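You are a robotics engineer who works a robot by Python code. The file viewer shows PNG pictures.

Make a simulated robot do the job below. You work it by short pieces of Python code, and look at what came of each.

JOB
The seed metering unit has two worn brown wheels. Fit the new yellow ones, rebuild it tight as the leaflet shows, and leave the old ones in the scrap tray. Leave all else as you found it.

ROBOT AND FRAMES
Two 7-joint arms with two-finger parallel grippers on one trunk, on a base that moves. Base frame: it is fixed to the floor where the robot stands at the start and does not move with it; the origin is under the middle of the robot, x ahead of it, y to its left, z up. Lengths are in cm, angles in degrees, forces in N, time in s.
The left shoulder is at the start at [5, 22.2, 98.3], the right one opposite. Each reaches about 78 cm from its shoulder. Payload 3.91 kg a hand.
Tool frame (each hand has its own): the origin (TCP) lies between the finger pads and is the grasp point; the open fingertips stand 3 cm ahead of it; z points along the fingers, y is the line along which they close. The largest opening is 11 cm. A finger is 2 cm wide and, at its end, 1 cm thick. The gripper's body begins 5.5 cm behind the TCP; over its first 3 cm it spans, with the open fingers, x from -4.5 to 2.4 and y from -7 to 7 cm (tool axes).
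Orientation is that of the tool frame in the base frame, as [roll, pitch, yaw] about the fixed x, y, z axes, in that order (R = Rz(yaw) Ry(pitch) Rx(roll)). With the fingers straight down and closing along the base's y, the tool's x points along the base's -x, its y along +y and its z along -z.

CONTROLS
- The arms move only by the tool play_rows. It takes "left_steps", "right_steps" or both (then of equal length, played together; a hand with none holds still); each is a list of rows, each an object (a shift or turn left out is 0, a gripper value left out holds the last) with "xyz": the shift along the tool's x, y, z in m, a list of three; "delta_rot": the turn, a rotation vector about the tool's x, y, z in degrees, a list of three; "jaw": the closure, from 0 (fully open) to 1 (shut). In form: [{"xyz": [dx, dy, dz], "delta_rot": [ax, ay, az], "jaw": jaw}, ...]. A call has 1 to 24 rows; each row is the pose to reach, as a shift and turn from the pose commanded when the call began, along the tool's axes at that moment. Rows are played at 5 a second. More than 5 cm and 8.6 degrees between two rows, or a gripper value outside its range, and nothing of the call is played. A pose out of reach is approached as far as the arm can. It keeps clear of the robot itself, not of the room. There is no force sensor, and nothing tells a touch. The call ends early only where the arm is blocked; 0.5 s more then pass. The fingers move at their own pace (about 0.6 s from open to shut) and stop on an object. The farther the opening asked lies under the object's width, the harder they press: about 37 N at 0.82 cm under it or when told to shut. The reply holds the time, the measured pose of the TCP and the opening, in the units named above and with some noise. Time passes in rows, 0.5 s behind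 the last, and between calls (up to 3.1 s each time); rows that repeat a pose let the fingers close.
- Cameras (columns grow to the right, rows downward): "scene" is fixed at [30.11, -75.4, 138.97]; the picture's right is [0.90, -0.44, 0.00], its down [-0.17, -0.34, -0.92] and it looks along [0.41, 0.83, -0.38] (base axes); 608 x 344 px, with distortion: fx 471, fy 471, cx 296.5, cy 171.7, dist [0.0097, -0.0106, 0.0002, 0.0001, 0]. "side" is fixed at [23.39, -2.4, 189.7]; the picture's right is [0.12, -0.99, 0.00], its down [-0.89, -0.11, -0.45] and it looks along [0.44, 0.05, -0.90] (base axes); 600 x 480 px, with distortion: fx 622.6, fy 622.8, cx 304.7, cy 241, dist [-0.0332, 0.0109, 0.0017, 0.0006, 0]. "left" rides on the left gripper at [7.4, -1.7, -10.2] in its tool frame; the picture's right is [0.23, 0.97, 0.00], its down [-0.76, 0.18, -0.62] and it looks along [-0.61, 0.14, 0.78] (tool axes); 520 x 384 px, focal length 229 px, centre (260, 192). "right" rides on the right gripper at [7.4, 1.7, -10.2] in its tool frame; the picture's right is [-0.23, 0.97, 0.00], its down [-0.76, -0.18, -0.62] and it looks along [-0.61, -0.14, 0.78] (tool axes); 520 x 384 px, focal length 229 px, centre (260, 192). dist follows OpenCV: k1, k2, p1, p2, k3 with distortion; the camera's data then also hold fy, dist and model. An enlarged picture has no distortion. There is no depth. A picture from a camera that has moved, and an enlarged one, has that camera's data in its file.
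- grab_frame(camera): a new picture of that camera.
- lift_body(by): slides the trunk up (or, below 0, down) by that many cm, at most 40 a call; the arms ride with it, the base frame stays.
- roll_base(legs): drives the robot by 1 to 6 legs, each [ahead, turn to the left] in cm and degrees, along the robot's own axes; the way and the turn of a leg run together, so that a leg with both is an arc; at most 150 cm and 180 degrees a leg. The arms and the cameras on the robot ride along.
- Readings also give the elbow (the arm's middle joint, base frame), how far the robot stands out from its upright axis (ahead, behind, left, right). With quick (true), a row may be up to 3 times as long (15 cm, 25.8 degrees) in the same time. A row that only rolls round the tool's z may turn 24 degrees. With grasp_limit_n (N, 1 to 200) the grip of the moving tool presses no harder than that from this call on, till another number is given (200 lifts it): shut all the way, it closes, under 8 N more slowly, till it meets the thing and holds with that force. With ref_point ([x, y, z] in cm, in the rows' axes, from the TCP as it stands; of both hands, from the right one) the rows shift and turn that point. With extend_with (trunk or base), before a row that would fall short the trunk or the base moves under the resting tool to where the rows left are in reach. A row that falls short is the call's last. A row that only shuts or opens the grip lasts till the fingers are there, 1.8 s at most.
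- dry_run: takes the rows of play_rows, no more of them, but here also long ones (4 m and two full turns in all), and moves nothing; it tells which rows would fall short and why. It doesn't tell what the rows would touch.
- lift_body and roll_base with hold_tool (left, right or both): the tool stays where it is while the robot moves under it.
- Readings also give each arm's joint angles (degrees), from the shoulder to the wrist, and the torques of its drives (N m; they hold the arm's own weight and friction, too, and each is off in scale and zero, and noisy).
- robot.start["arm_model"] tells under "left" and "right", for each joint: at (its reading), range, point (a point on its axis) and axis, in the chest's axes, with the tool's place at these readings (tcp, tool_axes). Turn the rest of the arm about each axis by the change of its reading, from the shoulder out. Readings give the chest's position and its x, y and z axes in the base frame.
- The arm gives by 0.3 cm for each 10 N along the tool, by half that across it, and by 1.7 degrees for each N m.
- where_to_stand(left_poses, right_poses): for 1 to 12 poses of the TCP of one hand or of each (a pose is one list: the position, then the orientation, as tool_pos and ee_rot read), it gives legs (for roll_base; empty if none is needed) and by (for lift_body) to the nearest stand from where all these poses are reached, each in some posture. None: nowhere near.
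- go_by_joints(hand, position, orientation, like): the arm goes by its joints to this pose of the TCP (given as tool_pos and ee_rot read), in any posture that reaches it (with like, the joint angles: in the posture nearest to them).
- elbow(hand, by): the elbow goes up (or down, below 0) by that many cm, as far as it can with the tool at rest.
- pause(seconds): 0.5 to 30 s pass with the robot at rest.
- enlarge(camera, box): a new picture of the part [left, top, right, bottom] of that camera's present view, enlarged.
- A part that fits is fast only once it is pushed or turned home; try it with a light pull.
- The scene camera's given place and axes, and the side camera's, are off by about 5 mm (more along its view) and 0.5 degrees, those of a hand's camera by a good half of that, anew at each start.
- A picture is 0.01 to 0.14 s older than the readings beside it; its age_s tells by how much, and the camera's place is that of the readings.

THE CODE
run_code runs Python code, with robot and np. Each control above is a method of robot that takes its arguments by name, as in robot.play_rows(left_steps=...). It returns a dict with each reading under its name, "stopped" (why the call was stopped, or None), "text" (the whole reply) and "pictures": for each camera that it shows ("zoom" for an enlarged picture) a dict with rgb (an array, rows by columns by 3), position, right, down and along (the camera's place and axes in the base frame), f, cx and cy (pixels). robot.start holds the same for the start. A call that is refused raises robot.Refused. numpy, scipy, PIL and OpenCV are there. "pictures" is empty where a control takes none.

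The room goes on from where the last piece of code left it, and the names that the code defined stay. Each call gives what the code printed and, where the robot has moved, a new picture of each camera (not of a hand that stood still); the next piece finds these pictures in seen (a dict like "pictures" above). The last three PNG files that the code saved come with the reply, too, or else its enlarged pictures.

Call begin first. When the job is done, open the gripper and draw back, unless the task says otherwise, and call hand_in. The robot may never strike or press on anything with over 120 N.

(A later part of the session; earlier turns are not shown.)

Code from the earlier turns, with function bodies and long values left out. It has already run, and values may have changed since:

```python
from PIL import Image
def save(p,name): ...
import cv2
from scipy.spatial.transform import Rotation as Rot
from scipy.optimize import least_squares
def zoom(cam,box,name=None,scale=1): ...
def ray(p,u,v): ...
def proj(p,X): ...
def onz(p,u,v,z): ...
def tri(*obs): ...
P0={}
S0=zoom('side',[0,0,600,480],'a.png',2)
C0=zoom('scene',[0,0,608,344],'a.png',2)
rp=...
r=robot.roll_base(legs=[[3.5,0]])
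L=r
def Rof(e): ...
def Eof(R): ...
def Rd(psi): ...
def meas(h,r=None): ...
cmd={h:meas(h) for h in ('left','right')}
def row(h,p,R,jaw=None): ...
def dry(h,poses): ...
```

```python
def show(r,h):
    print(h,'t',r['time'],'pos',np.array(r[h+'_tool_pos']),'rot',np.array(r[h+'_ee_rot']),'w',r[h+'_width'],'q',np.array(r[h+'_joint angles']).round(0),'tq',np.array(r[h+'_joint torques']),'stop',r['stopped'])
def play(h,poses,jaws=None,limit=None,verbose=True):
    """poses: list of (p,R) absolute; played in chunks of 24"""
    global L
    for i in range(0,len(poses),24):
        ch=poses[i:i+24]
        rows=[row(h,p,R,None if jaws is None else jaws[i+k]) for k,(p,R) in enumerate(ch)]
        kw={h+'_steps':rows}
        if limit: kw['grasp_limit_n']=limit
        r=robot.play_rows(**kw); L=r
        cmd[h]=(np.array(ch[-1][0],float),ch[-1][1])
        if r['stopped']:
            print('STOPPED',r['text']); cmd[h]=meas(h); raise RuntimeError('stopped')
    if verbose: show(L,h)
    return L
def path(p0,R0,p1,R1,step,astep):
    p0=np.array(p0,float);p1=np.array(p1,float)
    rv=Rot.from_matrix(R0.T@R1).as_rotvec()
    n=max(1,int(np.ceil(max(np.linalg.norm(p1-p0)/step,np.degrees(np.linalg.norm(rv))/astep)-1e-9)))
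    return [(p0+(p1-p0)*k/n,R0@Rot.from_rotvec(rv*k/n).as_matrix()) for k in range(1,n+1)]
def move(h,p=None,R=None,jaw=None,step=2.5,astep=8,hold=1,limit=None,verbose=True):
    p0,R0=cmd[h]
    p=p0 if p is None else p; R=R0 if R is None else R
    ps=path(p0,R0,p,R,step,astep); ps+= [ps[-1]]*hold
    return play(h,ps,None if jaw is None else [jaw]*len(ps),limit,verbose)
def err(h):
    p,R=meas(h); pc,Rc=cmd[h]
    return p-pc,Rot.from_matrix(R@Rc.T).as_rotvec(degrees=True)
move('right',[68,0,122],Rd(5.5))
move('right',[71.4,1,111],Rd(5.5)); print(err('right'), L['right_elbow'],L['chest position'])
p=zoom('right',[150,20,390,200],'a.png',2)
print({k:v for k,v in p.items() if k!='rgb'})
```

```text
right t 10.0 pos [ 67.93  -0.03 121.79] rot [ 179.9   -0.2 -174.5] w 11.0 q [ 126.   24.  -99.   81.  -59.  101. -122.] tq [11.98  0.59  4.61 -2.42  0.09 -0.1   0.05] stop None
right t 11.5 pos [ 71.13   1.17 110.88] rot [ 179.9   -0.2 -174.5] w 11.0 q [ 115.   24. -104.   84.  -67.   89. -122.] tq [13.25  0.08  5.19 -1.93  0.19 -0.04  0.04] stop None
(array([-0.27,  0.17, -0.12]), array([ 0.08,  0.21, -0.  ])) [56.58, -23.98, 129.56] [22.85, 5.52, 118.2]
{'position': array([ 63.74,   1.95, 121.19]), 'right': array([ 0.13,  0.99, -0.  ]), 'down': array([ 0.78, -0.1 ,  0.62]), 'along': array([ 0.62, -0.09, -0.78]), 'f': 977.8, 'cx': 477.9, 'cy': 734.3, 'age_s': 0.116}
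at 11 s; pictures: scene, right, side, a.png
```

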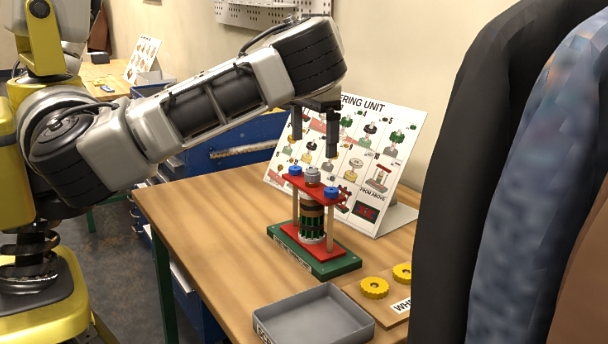

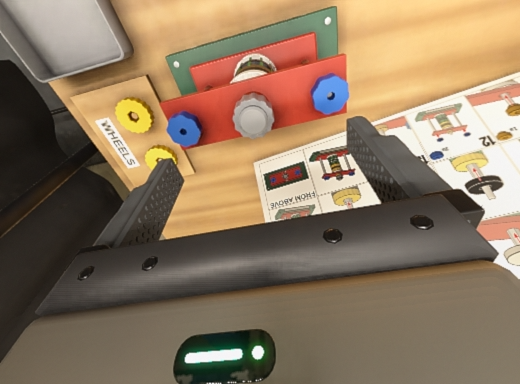

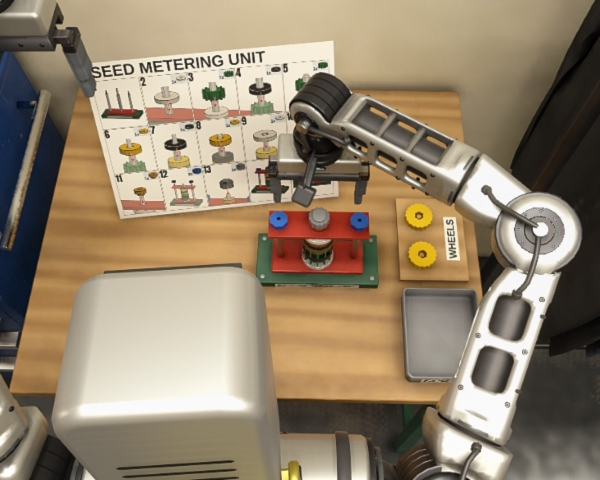

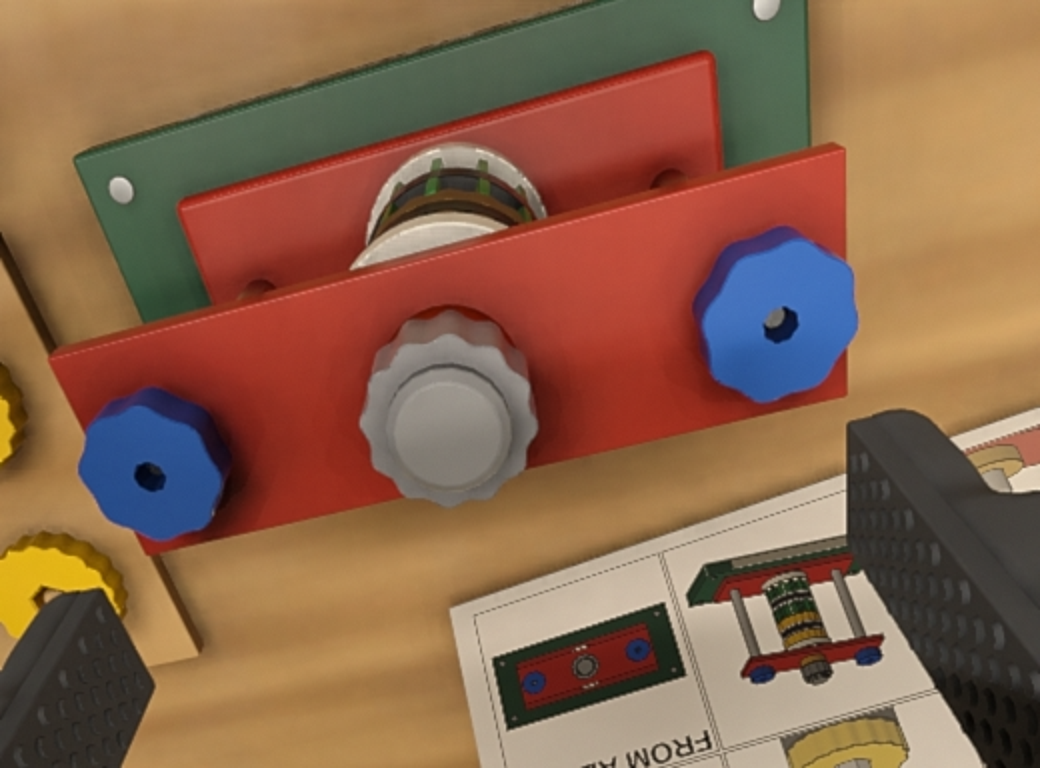

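```python
r=robot.grab_frame(camera='right'); print(r.keys(), r['text'])
A=[]
for i in range(8):
    r=robot.pause(seconds=0.5); A.append(r['right_tool_pos']+r['right_ee_rot'] if isinstance(r['right_tool_pos'],list) else np.r_[r['right_tool_pos'],r['right_ee_rot']])
print(np.array(A))
for i in range(3):
    p=robot.grab_frame(camera='right')['pictures']['right']; print(repr(p['position']),np.round(p['along'],4).tolist(),np.round(p['right'],4).tolist())
```

```text
dict_keys(['stopped', 'text', 'taken', 'pictures']) taken
[[  71.13    1.19  110.91  179.9    -0.1  -174.5 ]
 [  71.13    1.19  110.92  179.9    -0.1  -174.5 ]
 [  71.13    1.19  110.91  179.9    -0.1  -174.5 ]
 [  71.13    1.19  110.91  179.9    -0.1  -174.5 ]
 [  71.13    1.19  110.91  179.9    -0.1  -174.5 ]
 [  71.13    1.19  110.91  179.9    -0.1  -174.5 ]
 [  71.13    1.19  110.91  179.9    -0.1  -174.5 ]
 [  71.13    1.19  110.91  179.9    -0.1  -174.5 ]]
array([ 63.74,   1.96, 121.23]) [0.6159, -0.0847, -0.7833] [0.1344, 0.9909, -0.0016]
array([ 63.74,   1.96, 121.23]) [0.6159, -0.0847, -0.7833] [0.1344, 0.9909, -0.0016]
array([ 63.74,   1.96, 121.23]) [0.6159, -0.0847, -0.7833] [0.1344, 0.9909, -0.0016]
at 16 s; pictures: scene, side
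```

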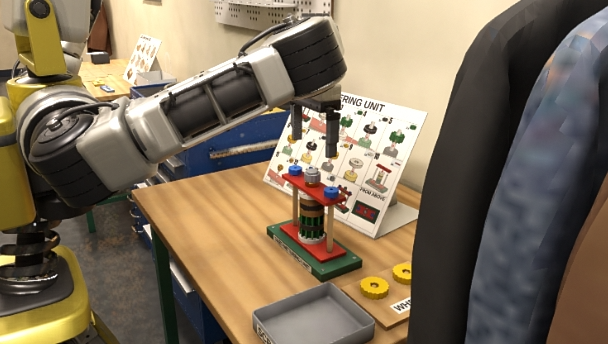

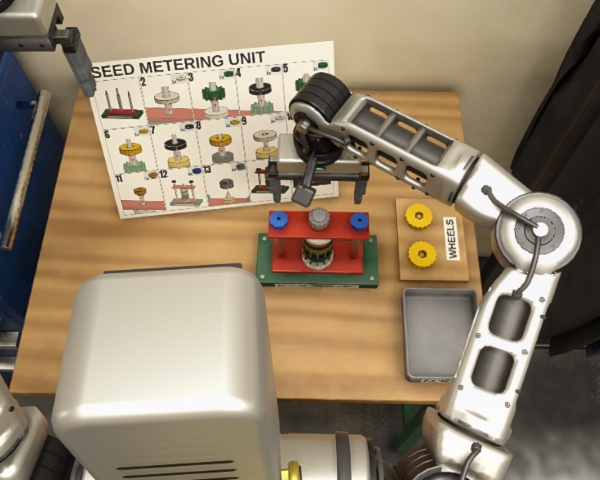

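```python
def campose(p): return np.array(p['position'],float),np.stack([p['right'],p['down'],p['along']],1).astype(float)
def ortho(R):
    U,_,Vt=np.linalg.svd(R); return U@Vt
def zoomat(cam,X,half,name=None,scale=1,full=None):
    full=full or robot.grab_frame(camera=cam)['pictures'][cam]
    u,v=proj(full,X); H,W=full['rgb'].shape[:2]
    hw=half; hh=half*H/W
    if not(3<u<W-3 and 3<v<H-3): return None
    u=min(max(u,hw),W-hw); v=min(max(v,hh),H-hh)
    return zoom(cam,[int(round(u-hw)),int(round(v-hh)),int(round(u+hw)),int(round(v+hh))],name,scale)
P0['rivBL']=P0['rivFL']+P0['rivBR']-P0['rivFR']
feat=['nutL','nutR','rivFL','rivFR','rivBR','rivBL','cap']
views=[]
def collect(h):
    global L
    L=robot.pause(seconds=0.6)
    full=robot.grab_frame(camera=h)['pictures'][h]
    v={'h':h,'L':{k:x for k,x in L.items() if k!='pictures'},'full':full,'z':{},'cmd':cmd[h]}
    for f in feat:
        v['z'][f]=zoomat(h,P0[f],44,full=full)
    views.append(v); print(len(views)-1,err(h),L[h+'_joint angles'][6])
def turnto(h,psi_from,psi_to,p=None,astep=20,jaw=None,hold=1,verbose=False,limit=None):
    p0,_=cmd[h]; p=p0 if p is None else np.array(p,float)
    pure=np.linalg.norm(p-p0)<1e-9
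    if not pure: astep=min(astep,8)
    n=max(1,int(np.ceil(max(abs(psi_to-psi_from)/astep,np.linalg.norm(p-p0)/2.5))))
    ps=[(p0+(p-p0)*k/n,Rd(psi_from+(psi_to-psi_from)*k/n)) for k in range(1,n+1)]; ps+=[ps[-1]]*hold
    return play(h,ps,None if jaw is None else [jaw]*len(ps),limit,verbose)
collect('right')
move('right',[71.4,1,108],verbose=False); collect('right')
psi=5.5
for q in [45,-40,-85,-130,-175,-220,-260]:
    turnto('right',psi,q); psi=q; collect('right')
ims=[np.array(Image.fromarray(v['full']['rgb'])) for v in views]
Image.fromarray(np.vstack([np.hstack(ims[i:i+3]) for i in (0,3,6)])).save('a.png')
```

```text
0 (array([-0.27,  0.19, -0.09]), array([ 0.09,  0.11, -0.  ])) -122.4
1 (array([-0.17,  0.15, -0.06]), array([ 0.09,  0.11, -0.  ])) -121.6
2 (array([-0.08,  0.01, -0.04]), array([-0.  ,  0.14,  0.1 ])) -160.4
3 (array([-0.1 ,  0.04, -0.04]), array([-0.01,  0.14,  0.  ])) -77.5
4 (array([ 0.04, -0.02,  0.05]), array([-0.03,  0.3 ,  0.3 ])) -34.7
5 (array([-0.17,  0.09, -0.06]), array([0.05, 0.22, 0.1 ])) 7.6
6 (array([-0.01,  0.  , -0.02]), array([-0.2 , -0.02,  0.2 ])) 51.2
7 (array([0.  , 0.11, 0.1 ]), array([-0.02,  0.28,  0.  ])) 96.1
8 (array([-0.03,  0.08,  0.11]), array([ 0.08,  0.12, -0.2 ])) 136.1
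at 30 s; pictures: scene, right, side, a.png
```

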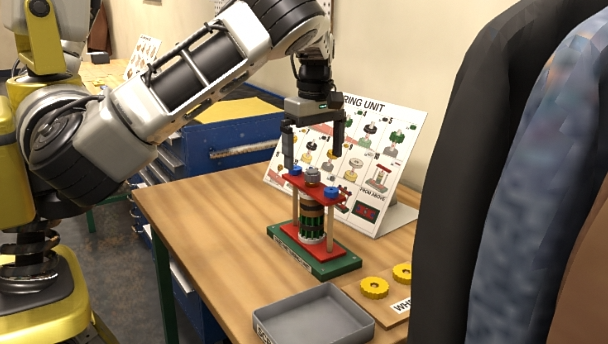

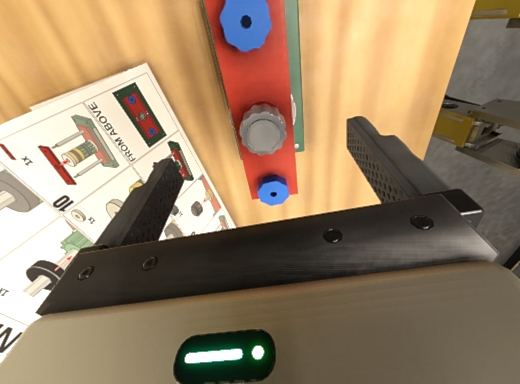

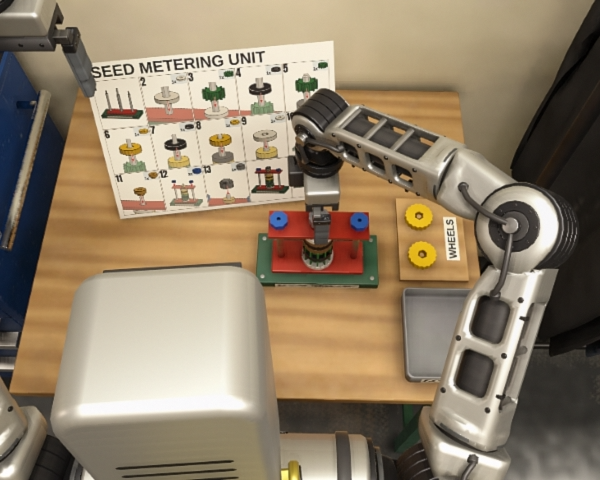

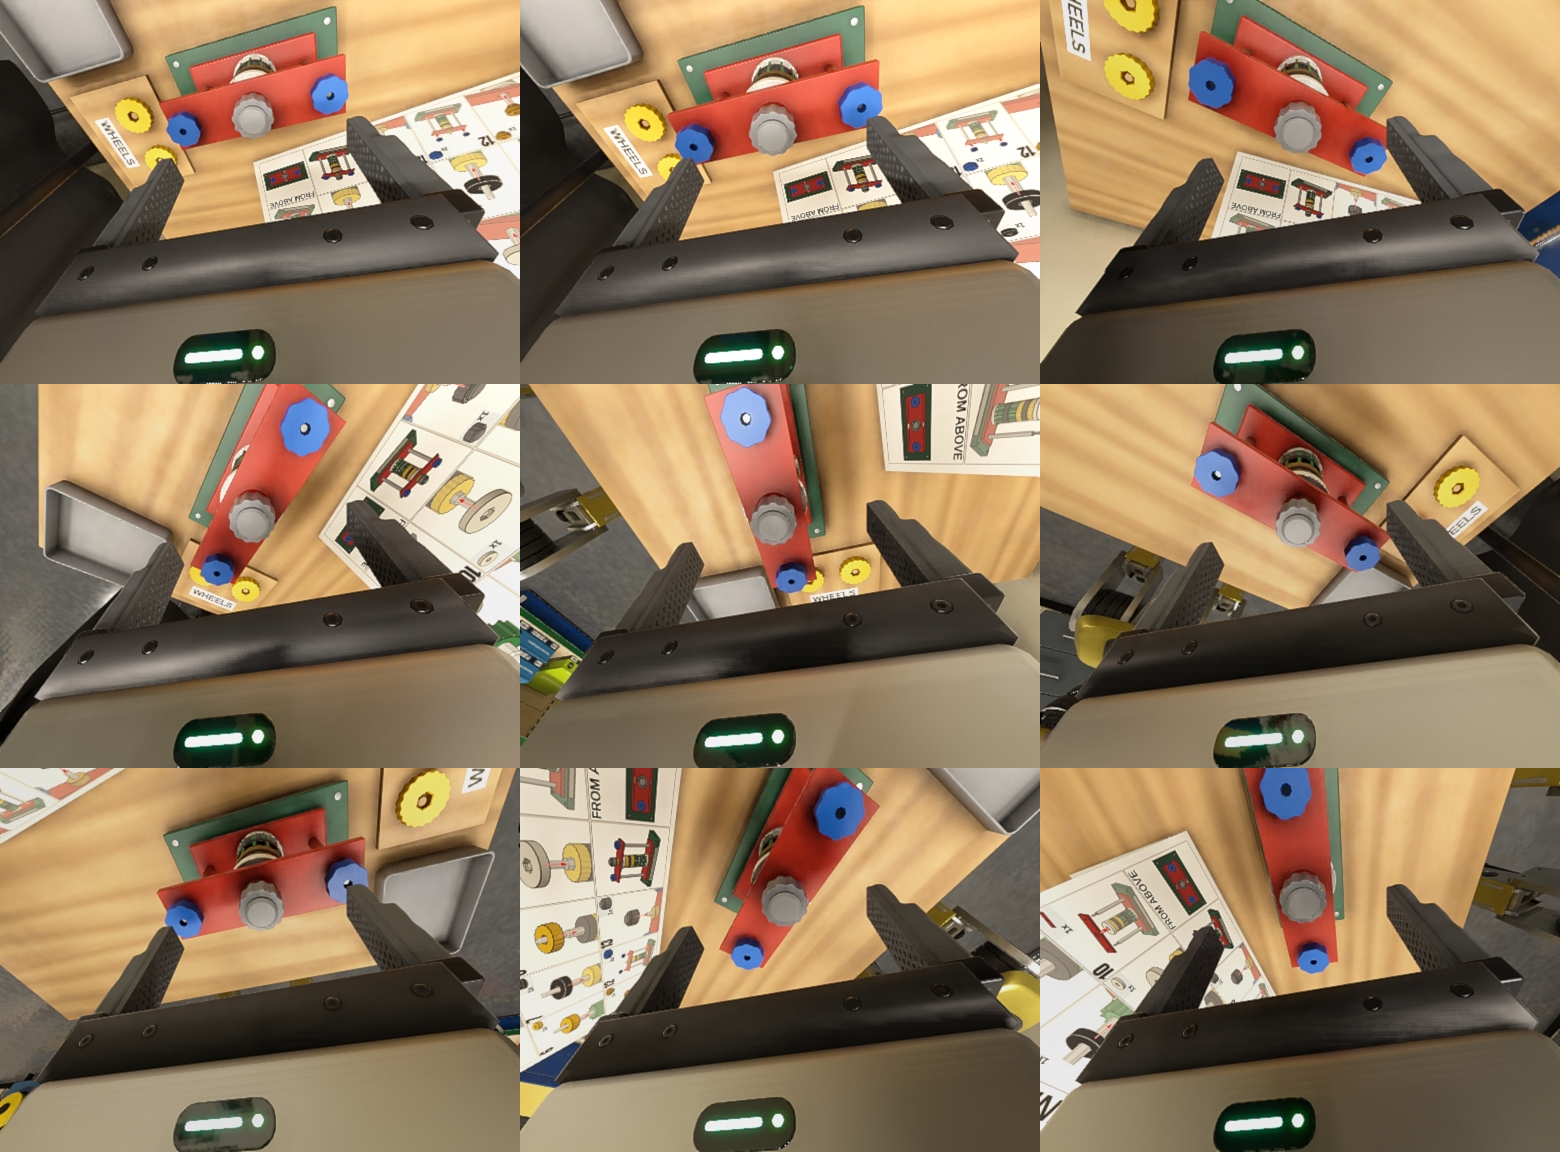

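```python
from scipy import ndimage as ndi
def det_nut(p,X):
    im=p['rgb'].astype(float); r,g,b=im[...,0],im[...,1],im[...,2]
    blue=(b>r*1.25+10)&(b>g*1.1)
    lab,n=ndi.label(ndi.binary_opening(blue,iterations=1))
    if n==0: return None
    k=np.argmax(np.bincount(lab.ravel())[1:])+1; m=lab==k
    sc=b-r
    top=m&(sc>0.72*np.percentile(sc[m],60))&(b>0.72*np.percentile(b[m],60))
    top=ndi.binary_closing(top,iterations=1)
    holes=ndi.binary_fill_holes(top)&~top
    lab,n=ndi.label(holes)
    if n==0: return None
    k=np.argmax(np.bincount(lab.ravel())[1:])+1
    ys,xs=np.nonzero(lab==k)
    if len(xs)<40: return None
    hull=cv2.convexHull(np.stack([xs,ys],1).astype(np.int32)); M=cv2.moments(hull)
    return np.array([M['m10']/M['m00'],M['m01']/M['m00']])
def det_riv(p,X):
    im=p['rgb'].astype(float); r,g,b=im[...,0],im[...,1],im[...,2]
    green=(g>r*1.12)&(g>b*1.02)
    green=ndi.binary_closing(green,iterations=1)
    holes=ndi.binary_fill_holes(green)&~green
    lab,n=ndi.label(holes); uv=proj(p,X); best=None
    for k in range(1,n+1):
        m=(lab==k)&(r>90)
        if m.sum()<100 or m.sum()>3500: continue
        ys,xs=np.nonzero(m); c=np.array([xs.mean(),ys.mean()])
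        if np.linalg.norm(c-uv)<70: best=c
    return best
def crop(p,c,h=60,mark=True):
    im=np.pad(p['rgb'],((h,h),(h,h),(0,0)))
    u,v=int(round(c[0])),int(round(c[1])); o=im[v:v+2*h,u:u+2*h].copy()
    if o.shape[:2]!=(2*h,2*h): return np.zeros((2*h,2*h,3),np.uint8)
    if mark: cv2.drawMarker(o,(h,h),(255,255,0),cv2.MARKER_CROSS,9,1)
    return o
def detect_all(vs):
    rows=[]
    for v in vs:
        v['uv']={}; rr=[]
        for f in feat[:6]:
            p=v['z'][f]; c=None
            if p is not None: c=(det_nut if f.startswith('nut') else det_riv)(p,P0[f])
            if c is not None: v['uv'][f]=c; rr.append(crop(p,c))
            else: rr.append(np.zeros((120,120,3),np.uint8))
        rows.append(np.vstack(rr))
    Image.fromarray(np.hstack(rows)).save('a.png')
detect_all(views)
```

```text
at 30 s; pictures: a.png
```

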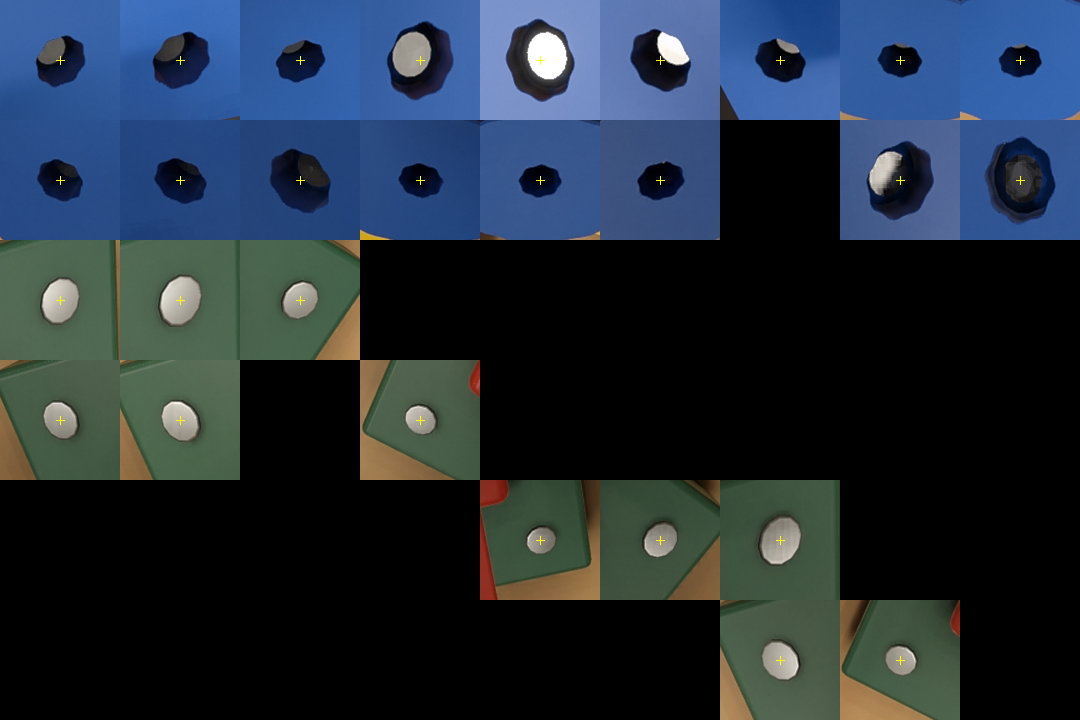

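```python
turnto('right',psi,-175); psi=-175
for pp in [[76,1,113],[75,-5,109]]:
    move('right',pp,verbose=False); collect('right')
move('right',[71.4,1,110],verbose=False)
turnto('right',psi,5.5); psi=5.5
for pp in [[66,1,118],[64,8,109],[62,0,107],[64,-6,109],[71.4,1,108]]:
    move('right',pp,verbose=False); collect('right')
detect_all(views)
# nominal hand-eye
def nominal(vs):
    T=[];Rr=[]
    for v in vs:
        p,R=meas(v['h'],v['L']); c,Rc=campose(v['full']); T.append(R.T@(c-p)); Rr.append(R.T@ortho(Rc))
    return np.mean(T,0),ortho(np.mean(Rr,0)),np.std(T,0)
HE={'right':nominal(views)[:2]}; print(nominal(views))
def toolpose(h,p):
    c,Rc=campose(p); t,Rh=HE[h]; R=ortho(Rc)@Rh.T; return c-R@t,R
def bundle(vs,mode='meas',free=0):
    names=feat[:6]
    def res(x):
        out=[];X=x[6:24].reshape(6,3)
        for i,v in enumerate(vs):
            t,Rh=HE[v['h']]
            p,R=toolpose(v['h'],v['full']) if mode=='meas' else v['cmd']
            if free:
                d=x[24+6*i:30+6*i]; p=p+d[:3]; R=Rot.from_rotvec(d[3:],degrees=True).as_matrix()@R
                out+=list(d[:3]/0.1*0.01)+list(d[3:]/0.15*0.01)
            c=p+R@(t+x[:3]); Rc=R@Rh@Rot.from_rotvec(x[3:6],degrees=True).as_matrix()
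            for f,uv in v['uv'].items():
                z=v['z'][f]; d=Rc.T@(X[names.index(f)]-c)
                out+=[(d[0]/d[2]-(uv[0]-z['cx'])/z['f'])*d[2],(d[1]/d[2]-(uv[1]-z['cy'])/z['f'])*d[2]]
        return np.array(out)
    x0=np.r_[np.zeros(6),np.concatenate([P0[n] for n in names]),np.zeros(6*len(vs)*free)]
    s=least_squares(res,x0); print(mode,'rms',np.sqrt(np.mean(s.fun**2)).round(4),'he',s.x[:6].round(3).tolist()); print(s.x[6:24].reshape(6,3))
    return s
s1=bundle(views,'meas'); s2=bundle(views,'cmd'); s3=bundle(views,'meas',1)
print(np.c_[s3.x[24:].reshape(-1,6),[toolpose('right',v['full'])[0]-v['cmd'][0] for v in views]])
```

```text
9 (array([-0.24, -0.12, -0.1 ]), array([-0.02,  0.2 ,  0.1 ])) 46.6
10 (array([-0.14,  0.06,  0.  ]), array([-0.11,  0.09,  0.  ])) 46.2
11 (array([-0.14, -0.13,  0.03]), array([-0.21,  0.08, -0.1 ])) -112.6
12 (array([-0.15, -0.02, -0.11]), array([-0.21,  0.08, -0.1 ])) -103.0
13 (array([-0.02,  0.17, -0.12]), array([-0.21,  0.08, -0.1 ])) -103.0
14 (array([-0.1 ,  0.11,  0.03]), array([-0.21,  0.08, -0.1 ])) -112.6
15 (array([-0.04,  0.11, -0.13]), array([-0.21,  0.08, -0.1 ])) -119.6
(array([  7.36,   1.73, -10.19]), array([[-0.23, -0.76, -0.61],
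       [ 0.97, -0.18, -0.14],
       [ 0.  , -0.62,  0.78]]), array([0.1 , 0.1 , 0.08]))
meas rms 0.0751 he [-0.344, 0.074, -9.275, -0.072, -0.072, 0.224]
[[ 70.28   7.14 111.04]
 [ 71.57  -5.75 111.04]
 [ 66.21  10.02  96.4 ]
 [ 68.13  -9.41  96.43]
 [ 75.65  -8.64  96.57]
 [ 73.67  10.81  96.55]]
cmd rms 0.0796 he [-0.234, 0.18, -8.0, -0.125, -0.211, 0.39]
[[ 70.42   7.28 109.57]
 [ 71.67  -5.78 109.58]
 [ 66.33  10.18  94.97]
 [ 68.21  -9.41  95.01]
 [ 75.82  -8.66  94.95]
 [ 73.98  10.98  94.95]]
meas rms 0.0035 he [-0.343, 0.046, 6.91, 0.008, 0.029, 0.155]
[[70.23  7.13 94.84]
 [71.54 -5.77 94.82]
 [66.12 10.03 80.22]
 [68.08 -9.43 80.23]
 [75.64 -8.68 80.21]
 [73.66 10.8  80.25]]
[[-0.03  0.15 -0.07  0.07  0.02  0.04 -0.18 -0.07  0.02]
 [-0.05  0.    0.06 -0.09 -0.01 -0.08 -0.14  0.02 -0.13]
 [ 0.06  0.08  0.04  0.08 -0.08  0.02 -0.19 -0.16 -0.07]
 [ 0.06 -0.17  0.08 -0.04 -0.06  0.04 -0.2   0.14 -0.12]
 [-0.06  0.04  0.06 -0.03  0.03 -0.02 -0.02 -0.17 -0.07]
 [ 0.   -0.03  0.03 -0.01  0.03 -0.   -0.08 -0.03 -0.07]
 [ 0.02 -0.02 -0.02  0.05 -0.01 -0.06 -0.11 -0.06 -0.03]
 [-0.   -0.15 -0.02 -0.05  0.03  0.04 -0.08  0.11  0.02]
 [-0.02 -0.05 -0.02 -0.03  0.01 -0.01 -0.07 -0.04  0.04]
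 [ 0.02  0.13  0.01 -0.07  0.07  0.02 -0.3  -0.28 -0.05]
 [-0.02  0.05 -0.09  0.1  -0.15  0.05 -0.22 -0.1   0.03]
 [ 0.01 -0.    0.01  0.05  0.05 -0.01 -0.14 -0.14 -0.03]
 [ 0.1   0.04  0.04 -0.01 -0.01  0.01 -0.26 -0.12 -0.01]
 [-0.05 -0.06 -0.02 -0.03  0.02 -0.   -0.09  0.17 -0.03]
 [-0.03 -0.01  0.01 -0.01  0.01 -0.02 -0.01  0.06  0.01]
 [-0.   -0.01 -0.09  0.05  0.03 -0.02 -0.07  0.19  0.03]]
at 48 s; pictures: scene, right, side, a.png
```

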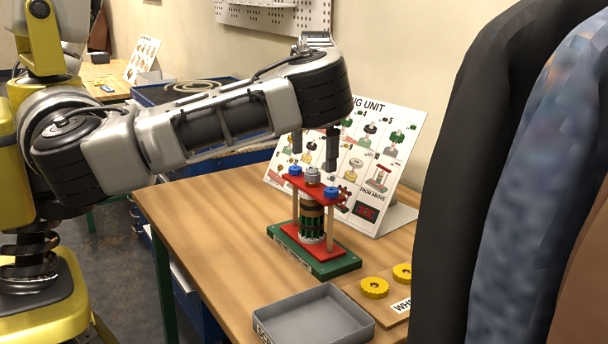

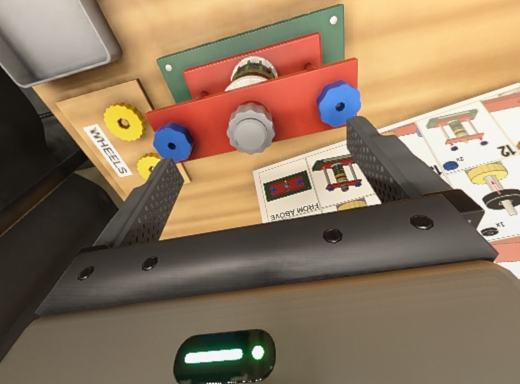

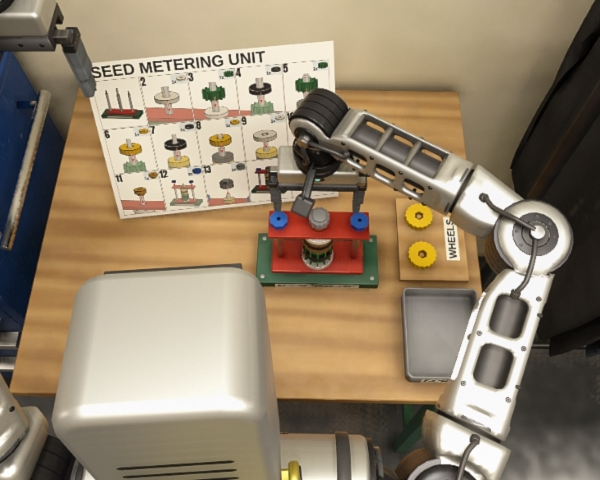

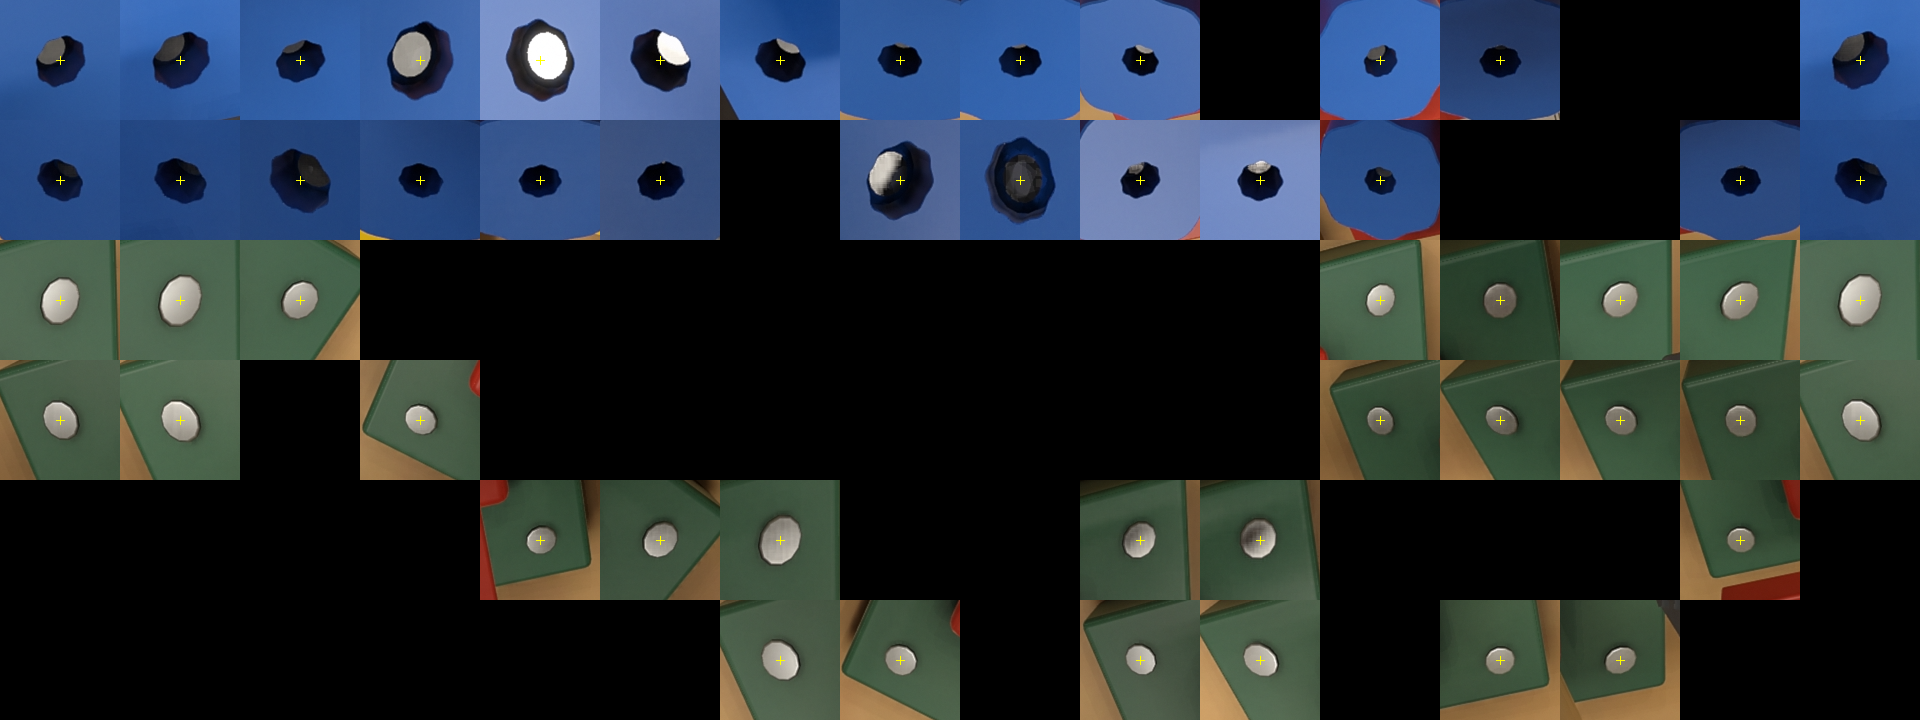

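```python
Fo=zoom('right',[140,90,400,260],'a.png',2.5)
move('right',[71.4,1,110],jaw=0.7,hold=4)
Fc=zoom('right',[200,95,330,215],'b.png',2.2); wc=L['right_width']
for F in (Fo,Fc): print({k:F[k] for k in ('f','cx','cy')})
```

```text
right t 49.1 pos [ 71.37   1.27 110.02] rot [-179.8   -0.1 -174.6] w 3.33 q [ 108.   24.  -95.   84.  -74.   94. -120.] tq [12.91  0.02  5.19 -1.44  0.15 -0.02 -0.01] stop None
{'f': 1146.0, 'cx': 600.75, 'cy': 565.75}
{'f': 1613.48, 'cx': 537.4000000000001, 'cy': 683.48}
at 49 s; pictures: scene, right, side, a.png, b.png
```

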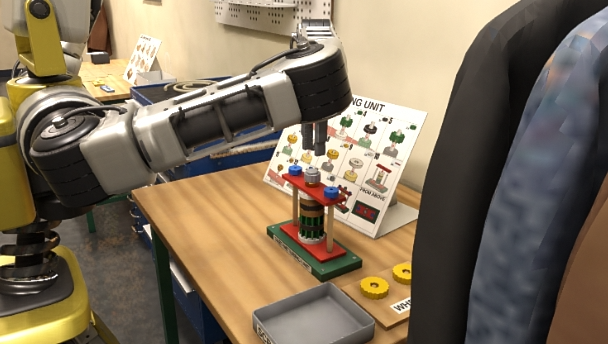

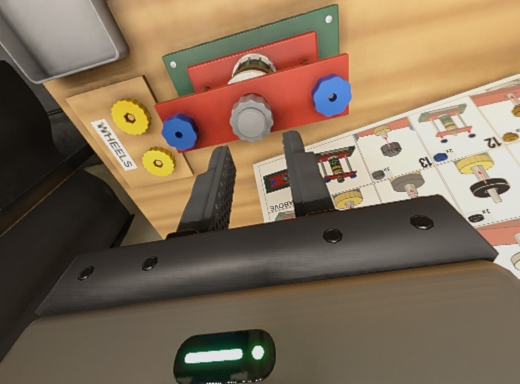

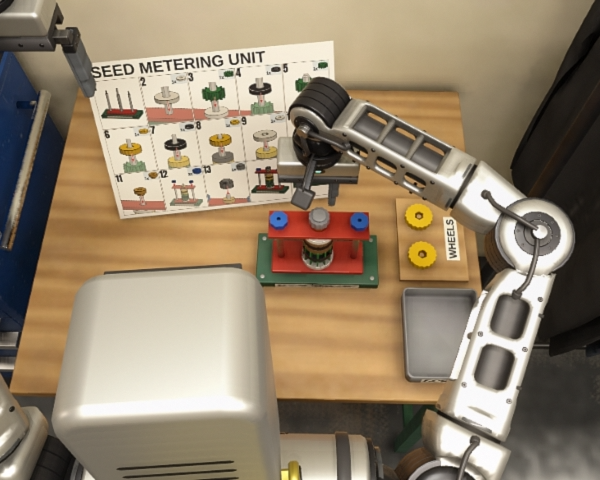

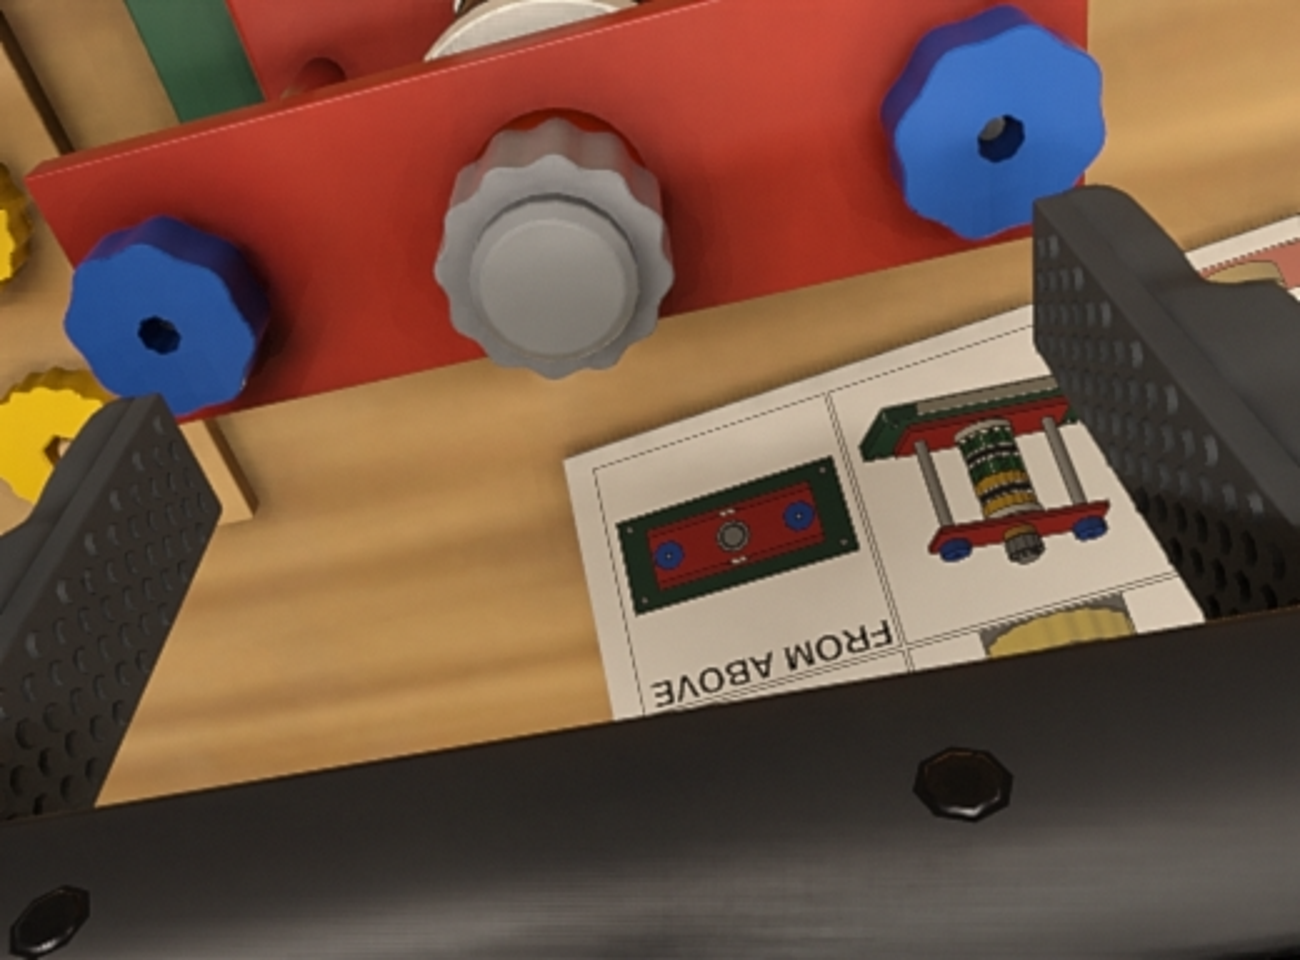

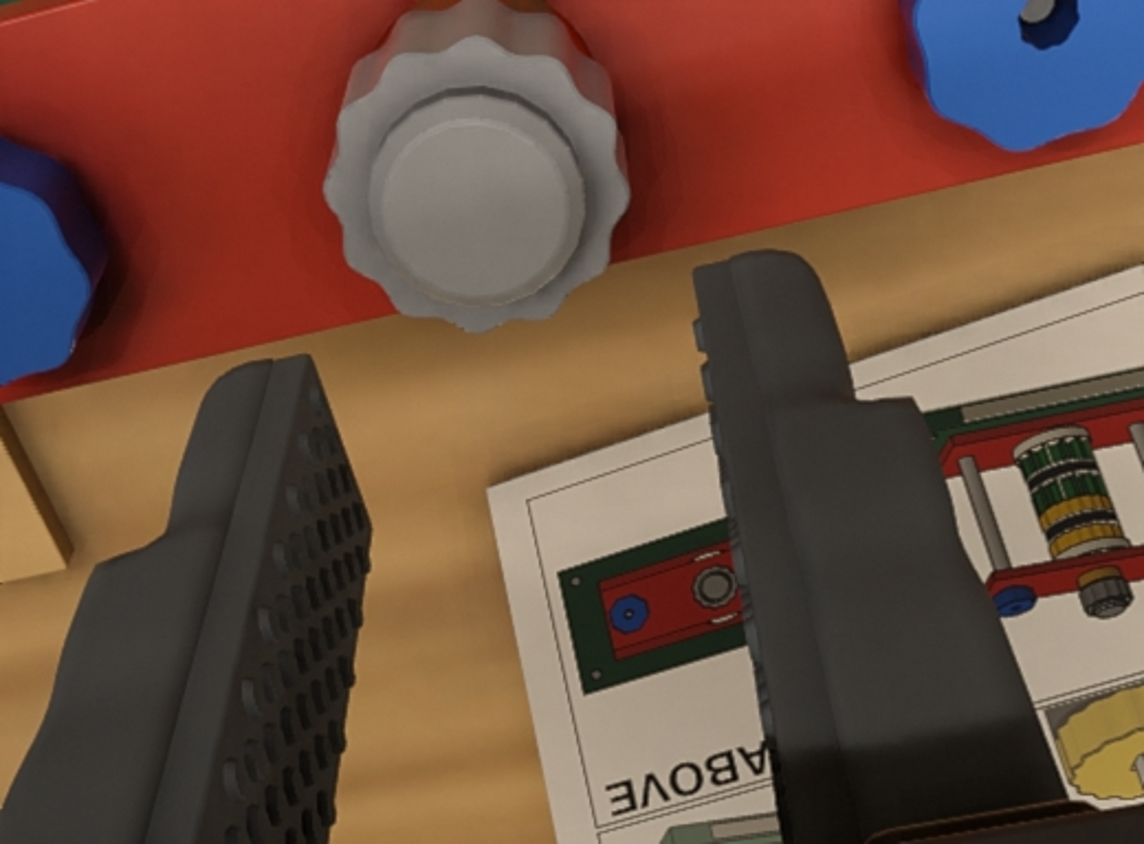

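```python
t0,Rh0=HE['right']; he=s3.x[:6].copy()
Rh1=Rh0@Rot.from_rotvec(he[3:],degrees=True).as_matrix()
obs=[(Fo,161,394,1,-1,11),(Fo,222,510,-1,-1,11),(Fo,1034,199,1,1,11),(Fo,1034,345,-1,1,11),(Fc,309,353,1,-1,3.3),(Fc,372,527,-1,-1,3.3),(Fc,694,268,1,1,3.3)]
def res(x):
    o=[]
    for F,u,v,sx,sy,w in obs:
        X=np.array([sx*x[3],sy*(w/2+x[4]),3]); d=Rh1.T@(X-(t0+x[:3]))
        o+=[(d[0]/d[2]-(u-F['cx'])/F['f'])*d[2],(d[1]/d[2]-(v-F['cy'])/F['f'])*d[2]]
    return o
s=least_squares(res,[0,0,0,1,0]); print(s.x.round(3).tolist(),np.round(s.fun,3).tolist(), he)
```

```text
[-0.316, 0.036, -0.048, 0.966, 0.105] [-0.015, -0.019, 0.013, -0.017, 0.003, 0.015, 0.003, -0.008, 0.002, 0.003, -0.002, 0.02, -0.004, 0.007] [-0.34  0.05  6.91  0.01  0.03  0.15]
at 49 s; pictures: none, as the robot has not moved
```

```python
HEC={'right':(t0+np.array([-0.33,0.042,-0.05]),Rh1)}
X=s3.x[6:24].reshape(6,3).copy(); X[:,2]+=6.91+0.05
P={n:X[i] for i,n in enumerate(feat[:6])}
print(P)
ctr=(P['nutL']+P['nutR'])/2; c2=np.mean([P[k] for k in feat[2:6]],0)
dv=P['nutL']-P['nutR']; d2=P['rivFL']+P['rivBL']-P['rivFR']-P['rivBR']
print(ctr,c2,np.linalg.norm(dv),np.degrees(np.arctan2(-dv[0],dv[1])),np.degrees(np.arctan2(-d2[0],d2[1])))
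# park hand aside, so fixed cameras see all
move('right',[71.4,1,116],jaw=0,verbose=False)
fx={}
for cam in ('side','scene'):
    full=zoom(cam,[0,0,600,480] if cam=='side' else [0,0,608,344])
    fx[cam]={}
    for f in feat[:6]:
        z=zoomat(cam,P0[f],25,full=full)
        z=zoomat(cam,P0[f],50,full=full)
        # local crop for detection
        uv=proj(z,P0[f]); h=42
        u0,v0=int(uv[0])-h,int(uv[1])-h
        q=dict(z); q['rgb']=z['rgb'][v0:v0+2*h,u0:u0+2*h]; q['cx']=z['cx']-u0; q['cy']=z['cy']-v0
        if f.startswith('nut'): c=det_nut(q,P0[f])
        else:
            im=q['rgb'].astype(float); g=(im[...,1]>im[...,0]*1.12); g=ndi.binary_closing(g); hl=ndi.binary_fill_holes(g)&~g&(im[...,0]>60)
            lab,n=ndi.label(hl); c=None
            if n:
                k=np.argmax(np.bincount(lab.ravel())[1:])+1; ys,xs=np.nonzero(lab==k)
                if len(xs)>30: c=np.array([xs.mean(),ys.mean()])
        fx[cam][f]=(q,c)
Image.fromarray(np.vstack([np.hstack([crop(q,c if c is not None else (42,42),42,c is not None) for q,c in fx[cam].values()]) for cam in fx])).resize((1512,504)).save('a.png')
```

```text
{'nutL': array([ 70.23,   7.13, 101.8 ]), 'nutR': array([ 71.54,  -5.77, 101.78]), 'rivFL': array([66.12, 10.03, 87.18]), 'rivFR': array([68.08, -9.43, 87.19]), 'rivBR': array([75.64, -8.68, 87.17]), 'rivBL': array([73.66, 10.8 , 87.21])}
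[ 70.88   0.68 101.79] [70.88  0.68 87.19] 12.969132700224986 5.798911696900045 5.773208458630751
at 50 s; pictures: scene, right, side, a.png
```

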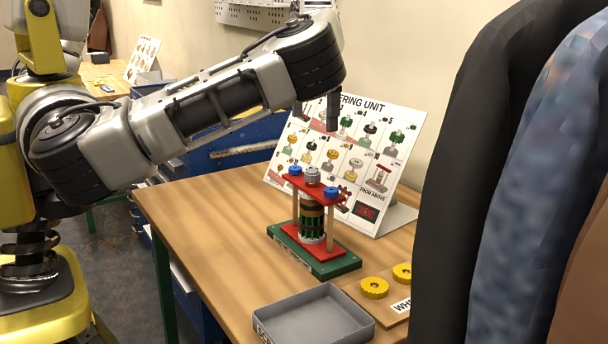

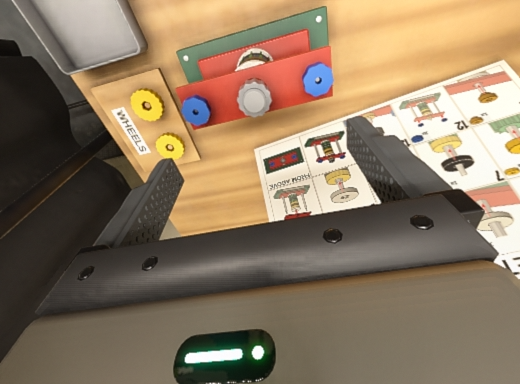

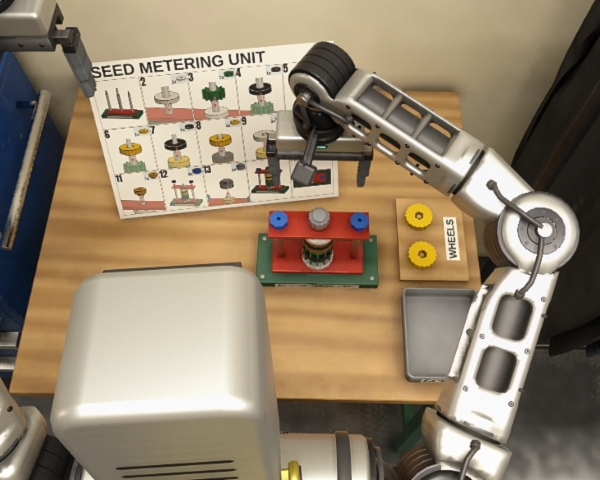

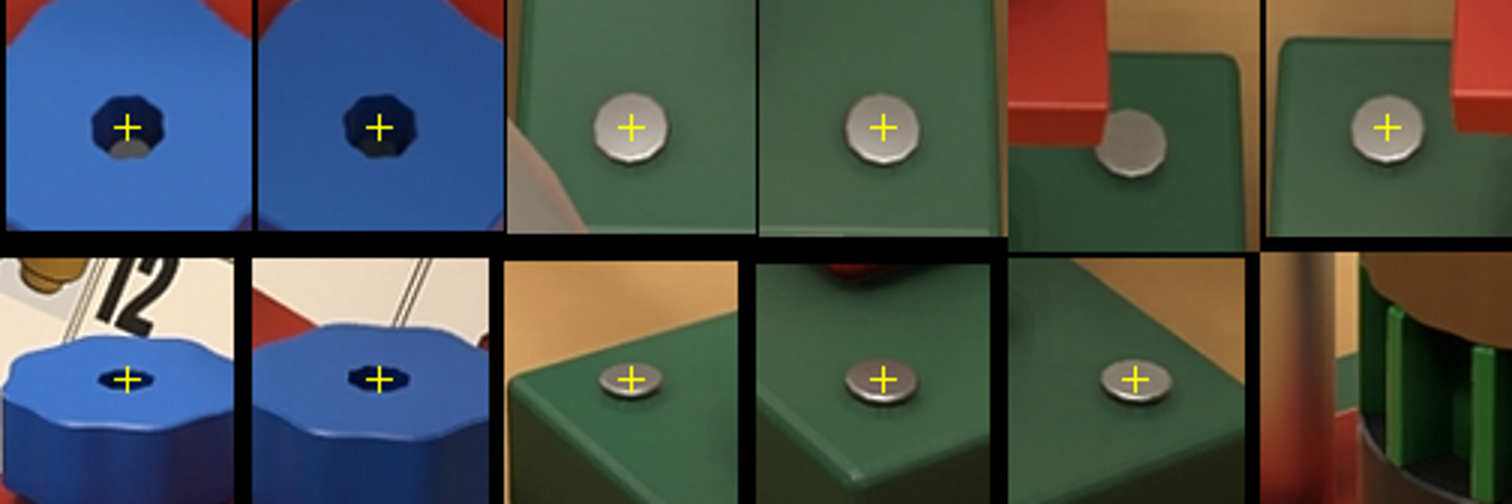

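```python
U0=np.array([70.88,0.68,0]); UY=5.78
RU=Rot.from_euler('z',UY,degrees=True).as_matrix()
def U(a,b,z): return U0+RU@np.array([a,b,z],float)
def toU(X): return (np.array(X)-U0)@RU
P={'nutL':U(0,6.5,101.77),'nutR':U(0,-6.5,101.77),'rivFL':U(-3.8,9.8,87.13),'rivFR':U(-3.8,-9.8,87.13),'rivBR':U(3.8,-9.8,87.13),'rivBL':U(3.8,9.8,87.13)}
def setpose(p,c,Rc):
    q=dict(p); q['position']=c; q['right'],q['down'],q['along']=Rc.T; return q
FIX={}
for cam in fx:
    ob=[(q,c,P[f]) for f,(q,c) in fx[cam].items() if c is not None]
    c0,R0=campose(ob[0][0]); R0=ortho(R0)
    def res(x):
        o=list(x[:3]/0.5*0.015)+list(x[3:]/0.5*0.015)
        for q,c,Xw in ob:
            qq=setpose(q,c0+x[:3],R0@Rot.from_rotvec(x[3:],degrees=True).as_matrix())
            o+=list((proj(qq,Xw)-c)/q['f']*100)
        return o
    s=least_squares(res,np.zeros(6)); print(cam,s.x,np.round(s.fun[6:],3).tolist())
    FIX[cam]=(c0+s.x[:3],R0@Rot.from_rotvec(s.x[3:],degrees=True).as_matrix())
def fixp(cam,p):
    if cam in FIX: return setpose(p,*FIX[cam])
    tp,R=toolpose(cam,p); t,Rh=HEC[cam]; return setpose(p,tp+R@t,R@Rh)
def Z(cam,X,half,name=None,scale=1):
    full=zoom(cam,{'side':[0,0,600,480],'scene':[0,0,608,344]}.get(cam,[0,0,520,384]))
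    p=zoomat(cam,X,half,name,scale,full=full)
    return fixp(cam,p) if (cam in FIX or cam in HEC) else p
def circ(c,r,n=72):
    a=np.linspace(0,2*np.pi,n+1); return np.array(c)+np.stack([r*np.cos(a),r*np.sin(a),0*a],1)
def draw(p,lines,name,col=(0,255,255),texts=()):
    im=p['rgb'].copy()
    for l in lines:
        uv=proj(p,np.array(l)); cv2.polylines(im,[np.round(uv*16).astype(np.int32)],False,col,1,cv2.LINE_AA,4)
    for X,t in texts:
        u,v=proj(p,X); cv2.putText(im,t,(int(u)+3,int(v)+4),cv2.FONT_HERSHEY_SIMPLEX,0.45,col,1,cv2.LINE_AA)
    Image.fromarray(im).save(name)
def zat(p,u,v,c,r):
    """height at which pixel ray first meets vertical cylinder (c,r)"""
    o,d=ray(p,u,v); a=d[:2]@d[:2]; b=2*d[:2]@(o[:2]-c[:2]); cc=(o[:2]-c[:2])@(o[:2]-c[:2])-r*r
    t=(-b-np.sqrt(b*b-4*a*cc))/(2*a); return (o+t*d)[2]
A=Z('scene',U(0,0,99),50,'a.png',2.5)
B=Z('scene',U(0,0,90),50,'b.png',2.5)
print(proj(A,U(0,0,99)),proj(B,U(0,0,90)))
```

```text
side [ 0.03 -0.22  0.08 -0.09  0.03 -0.03] [-0.003, -0.004, 0.004, 0.004, 0.003, 0.0, -0.002, -0.003, -0.002, 0.003]
scene [-0.24 -0.59 -0.23  0.27 -0.3  -0.11] [-0.005, -0.005, 0.003, 0.001, 0.004, -0.001, 0.005, 0.004, -0.007, 0.0]
[792.21 414.96] [799.14 415.8 ]
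at 50 s; pictures: a.png, b.png
```

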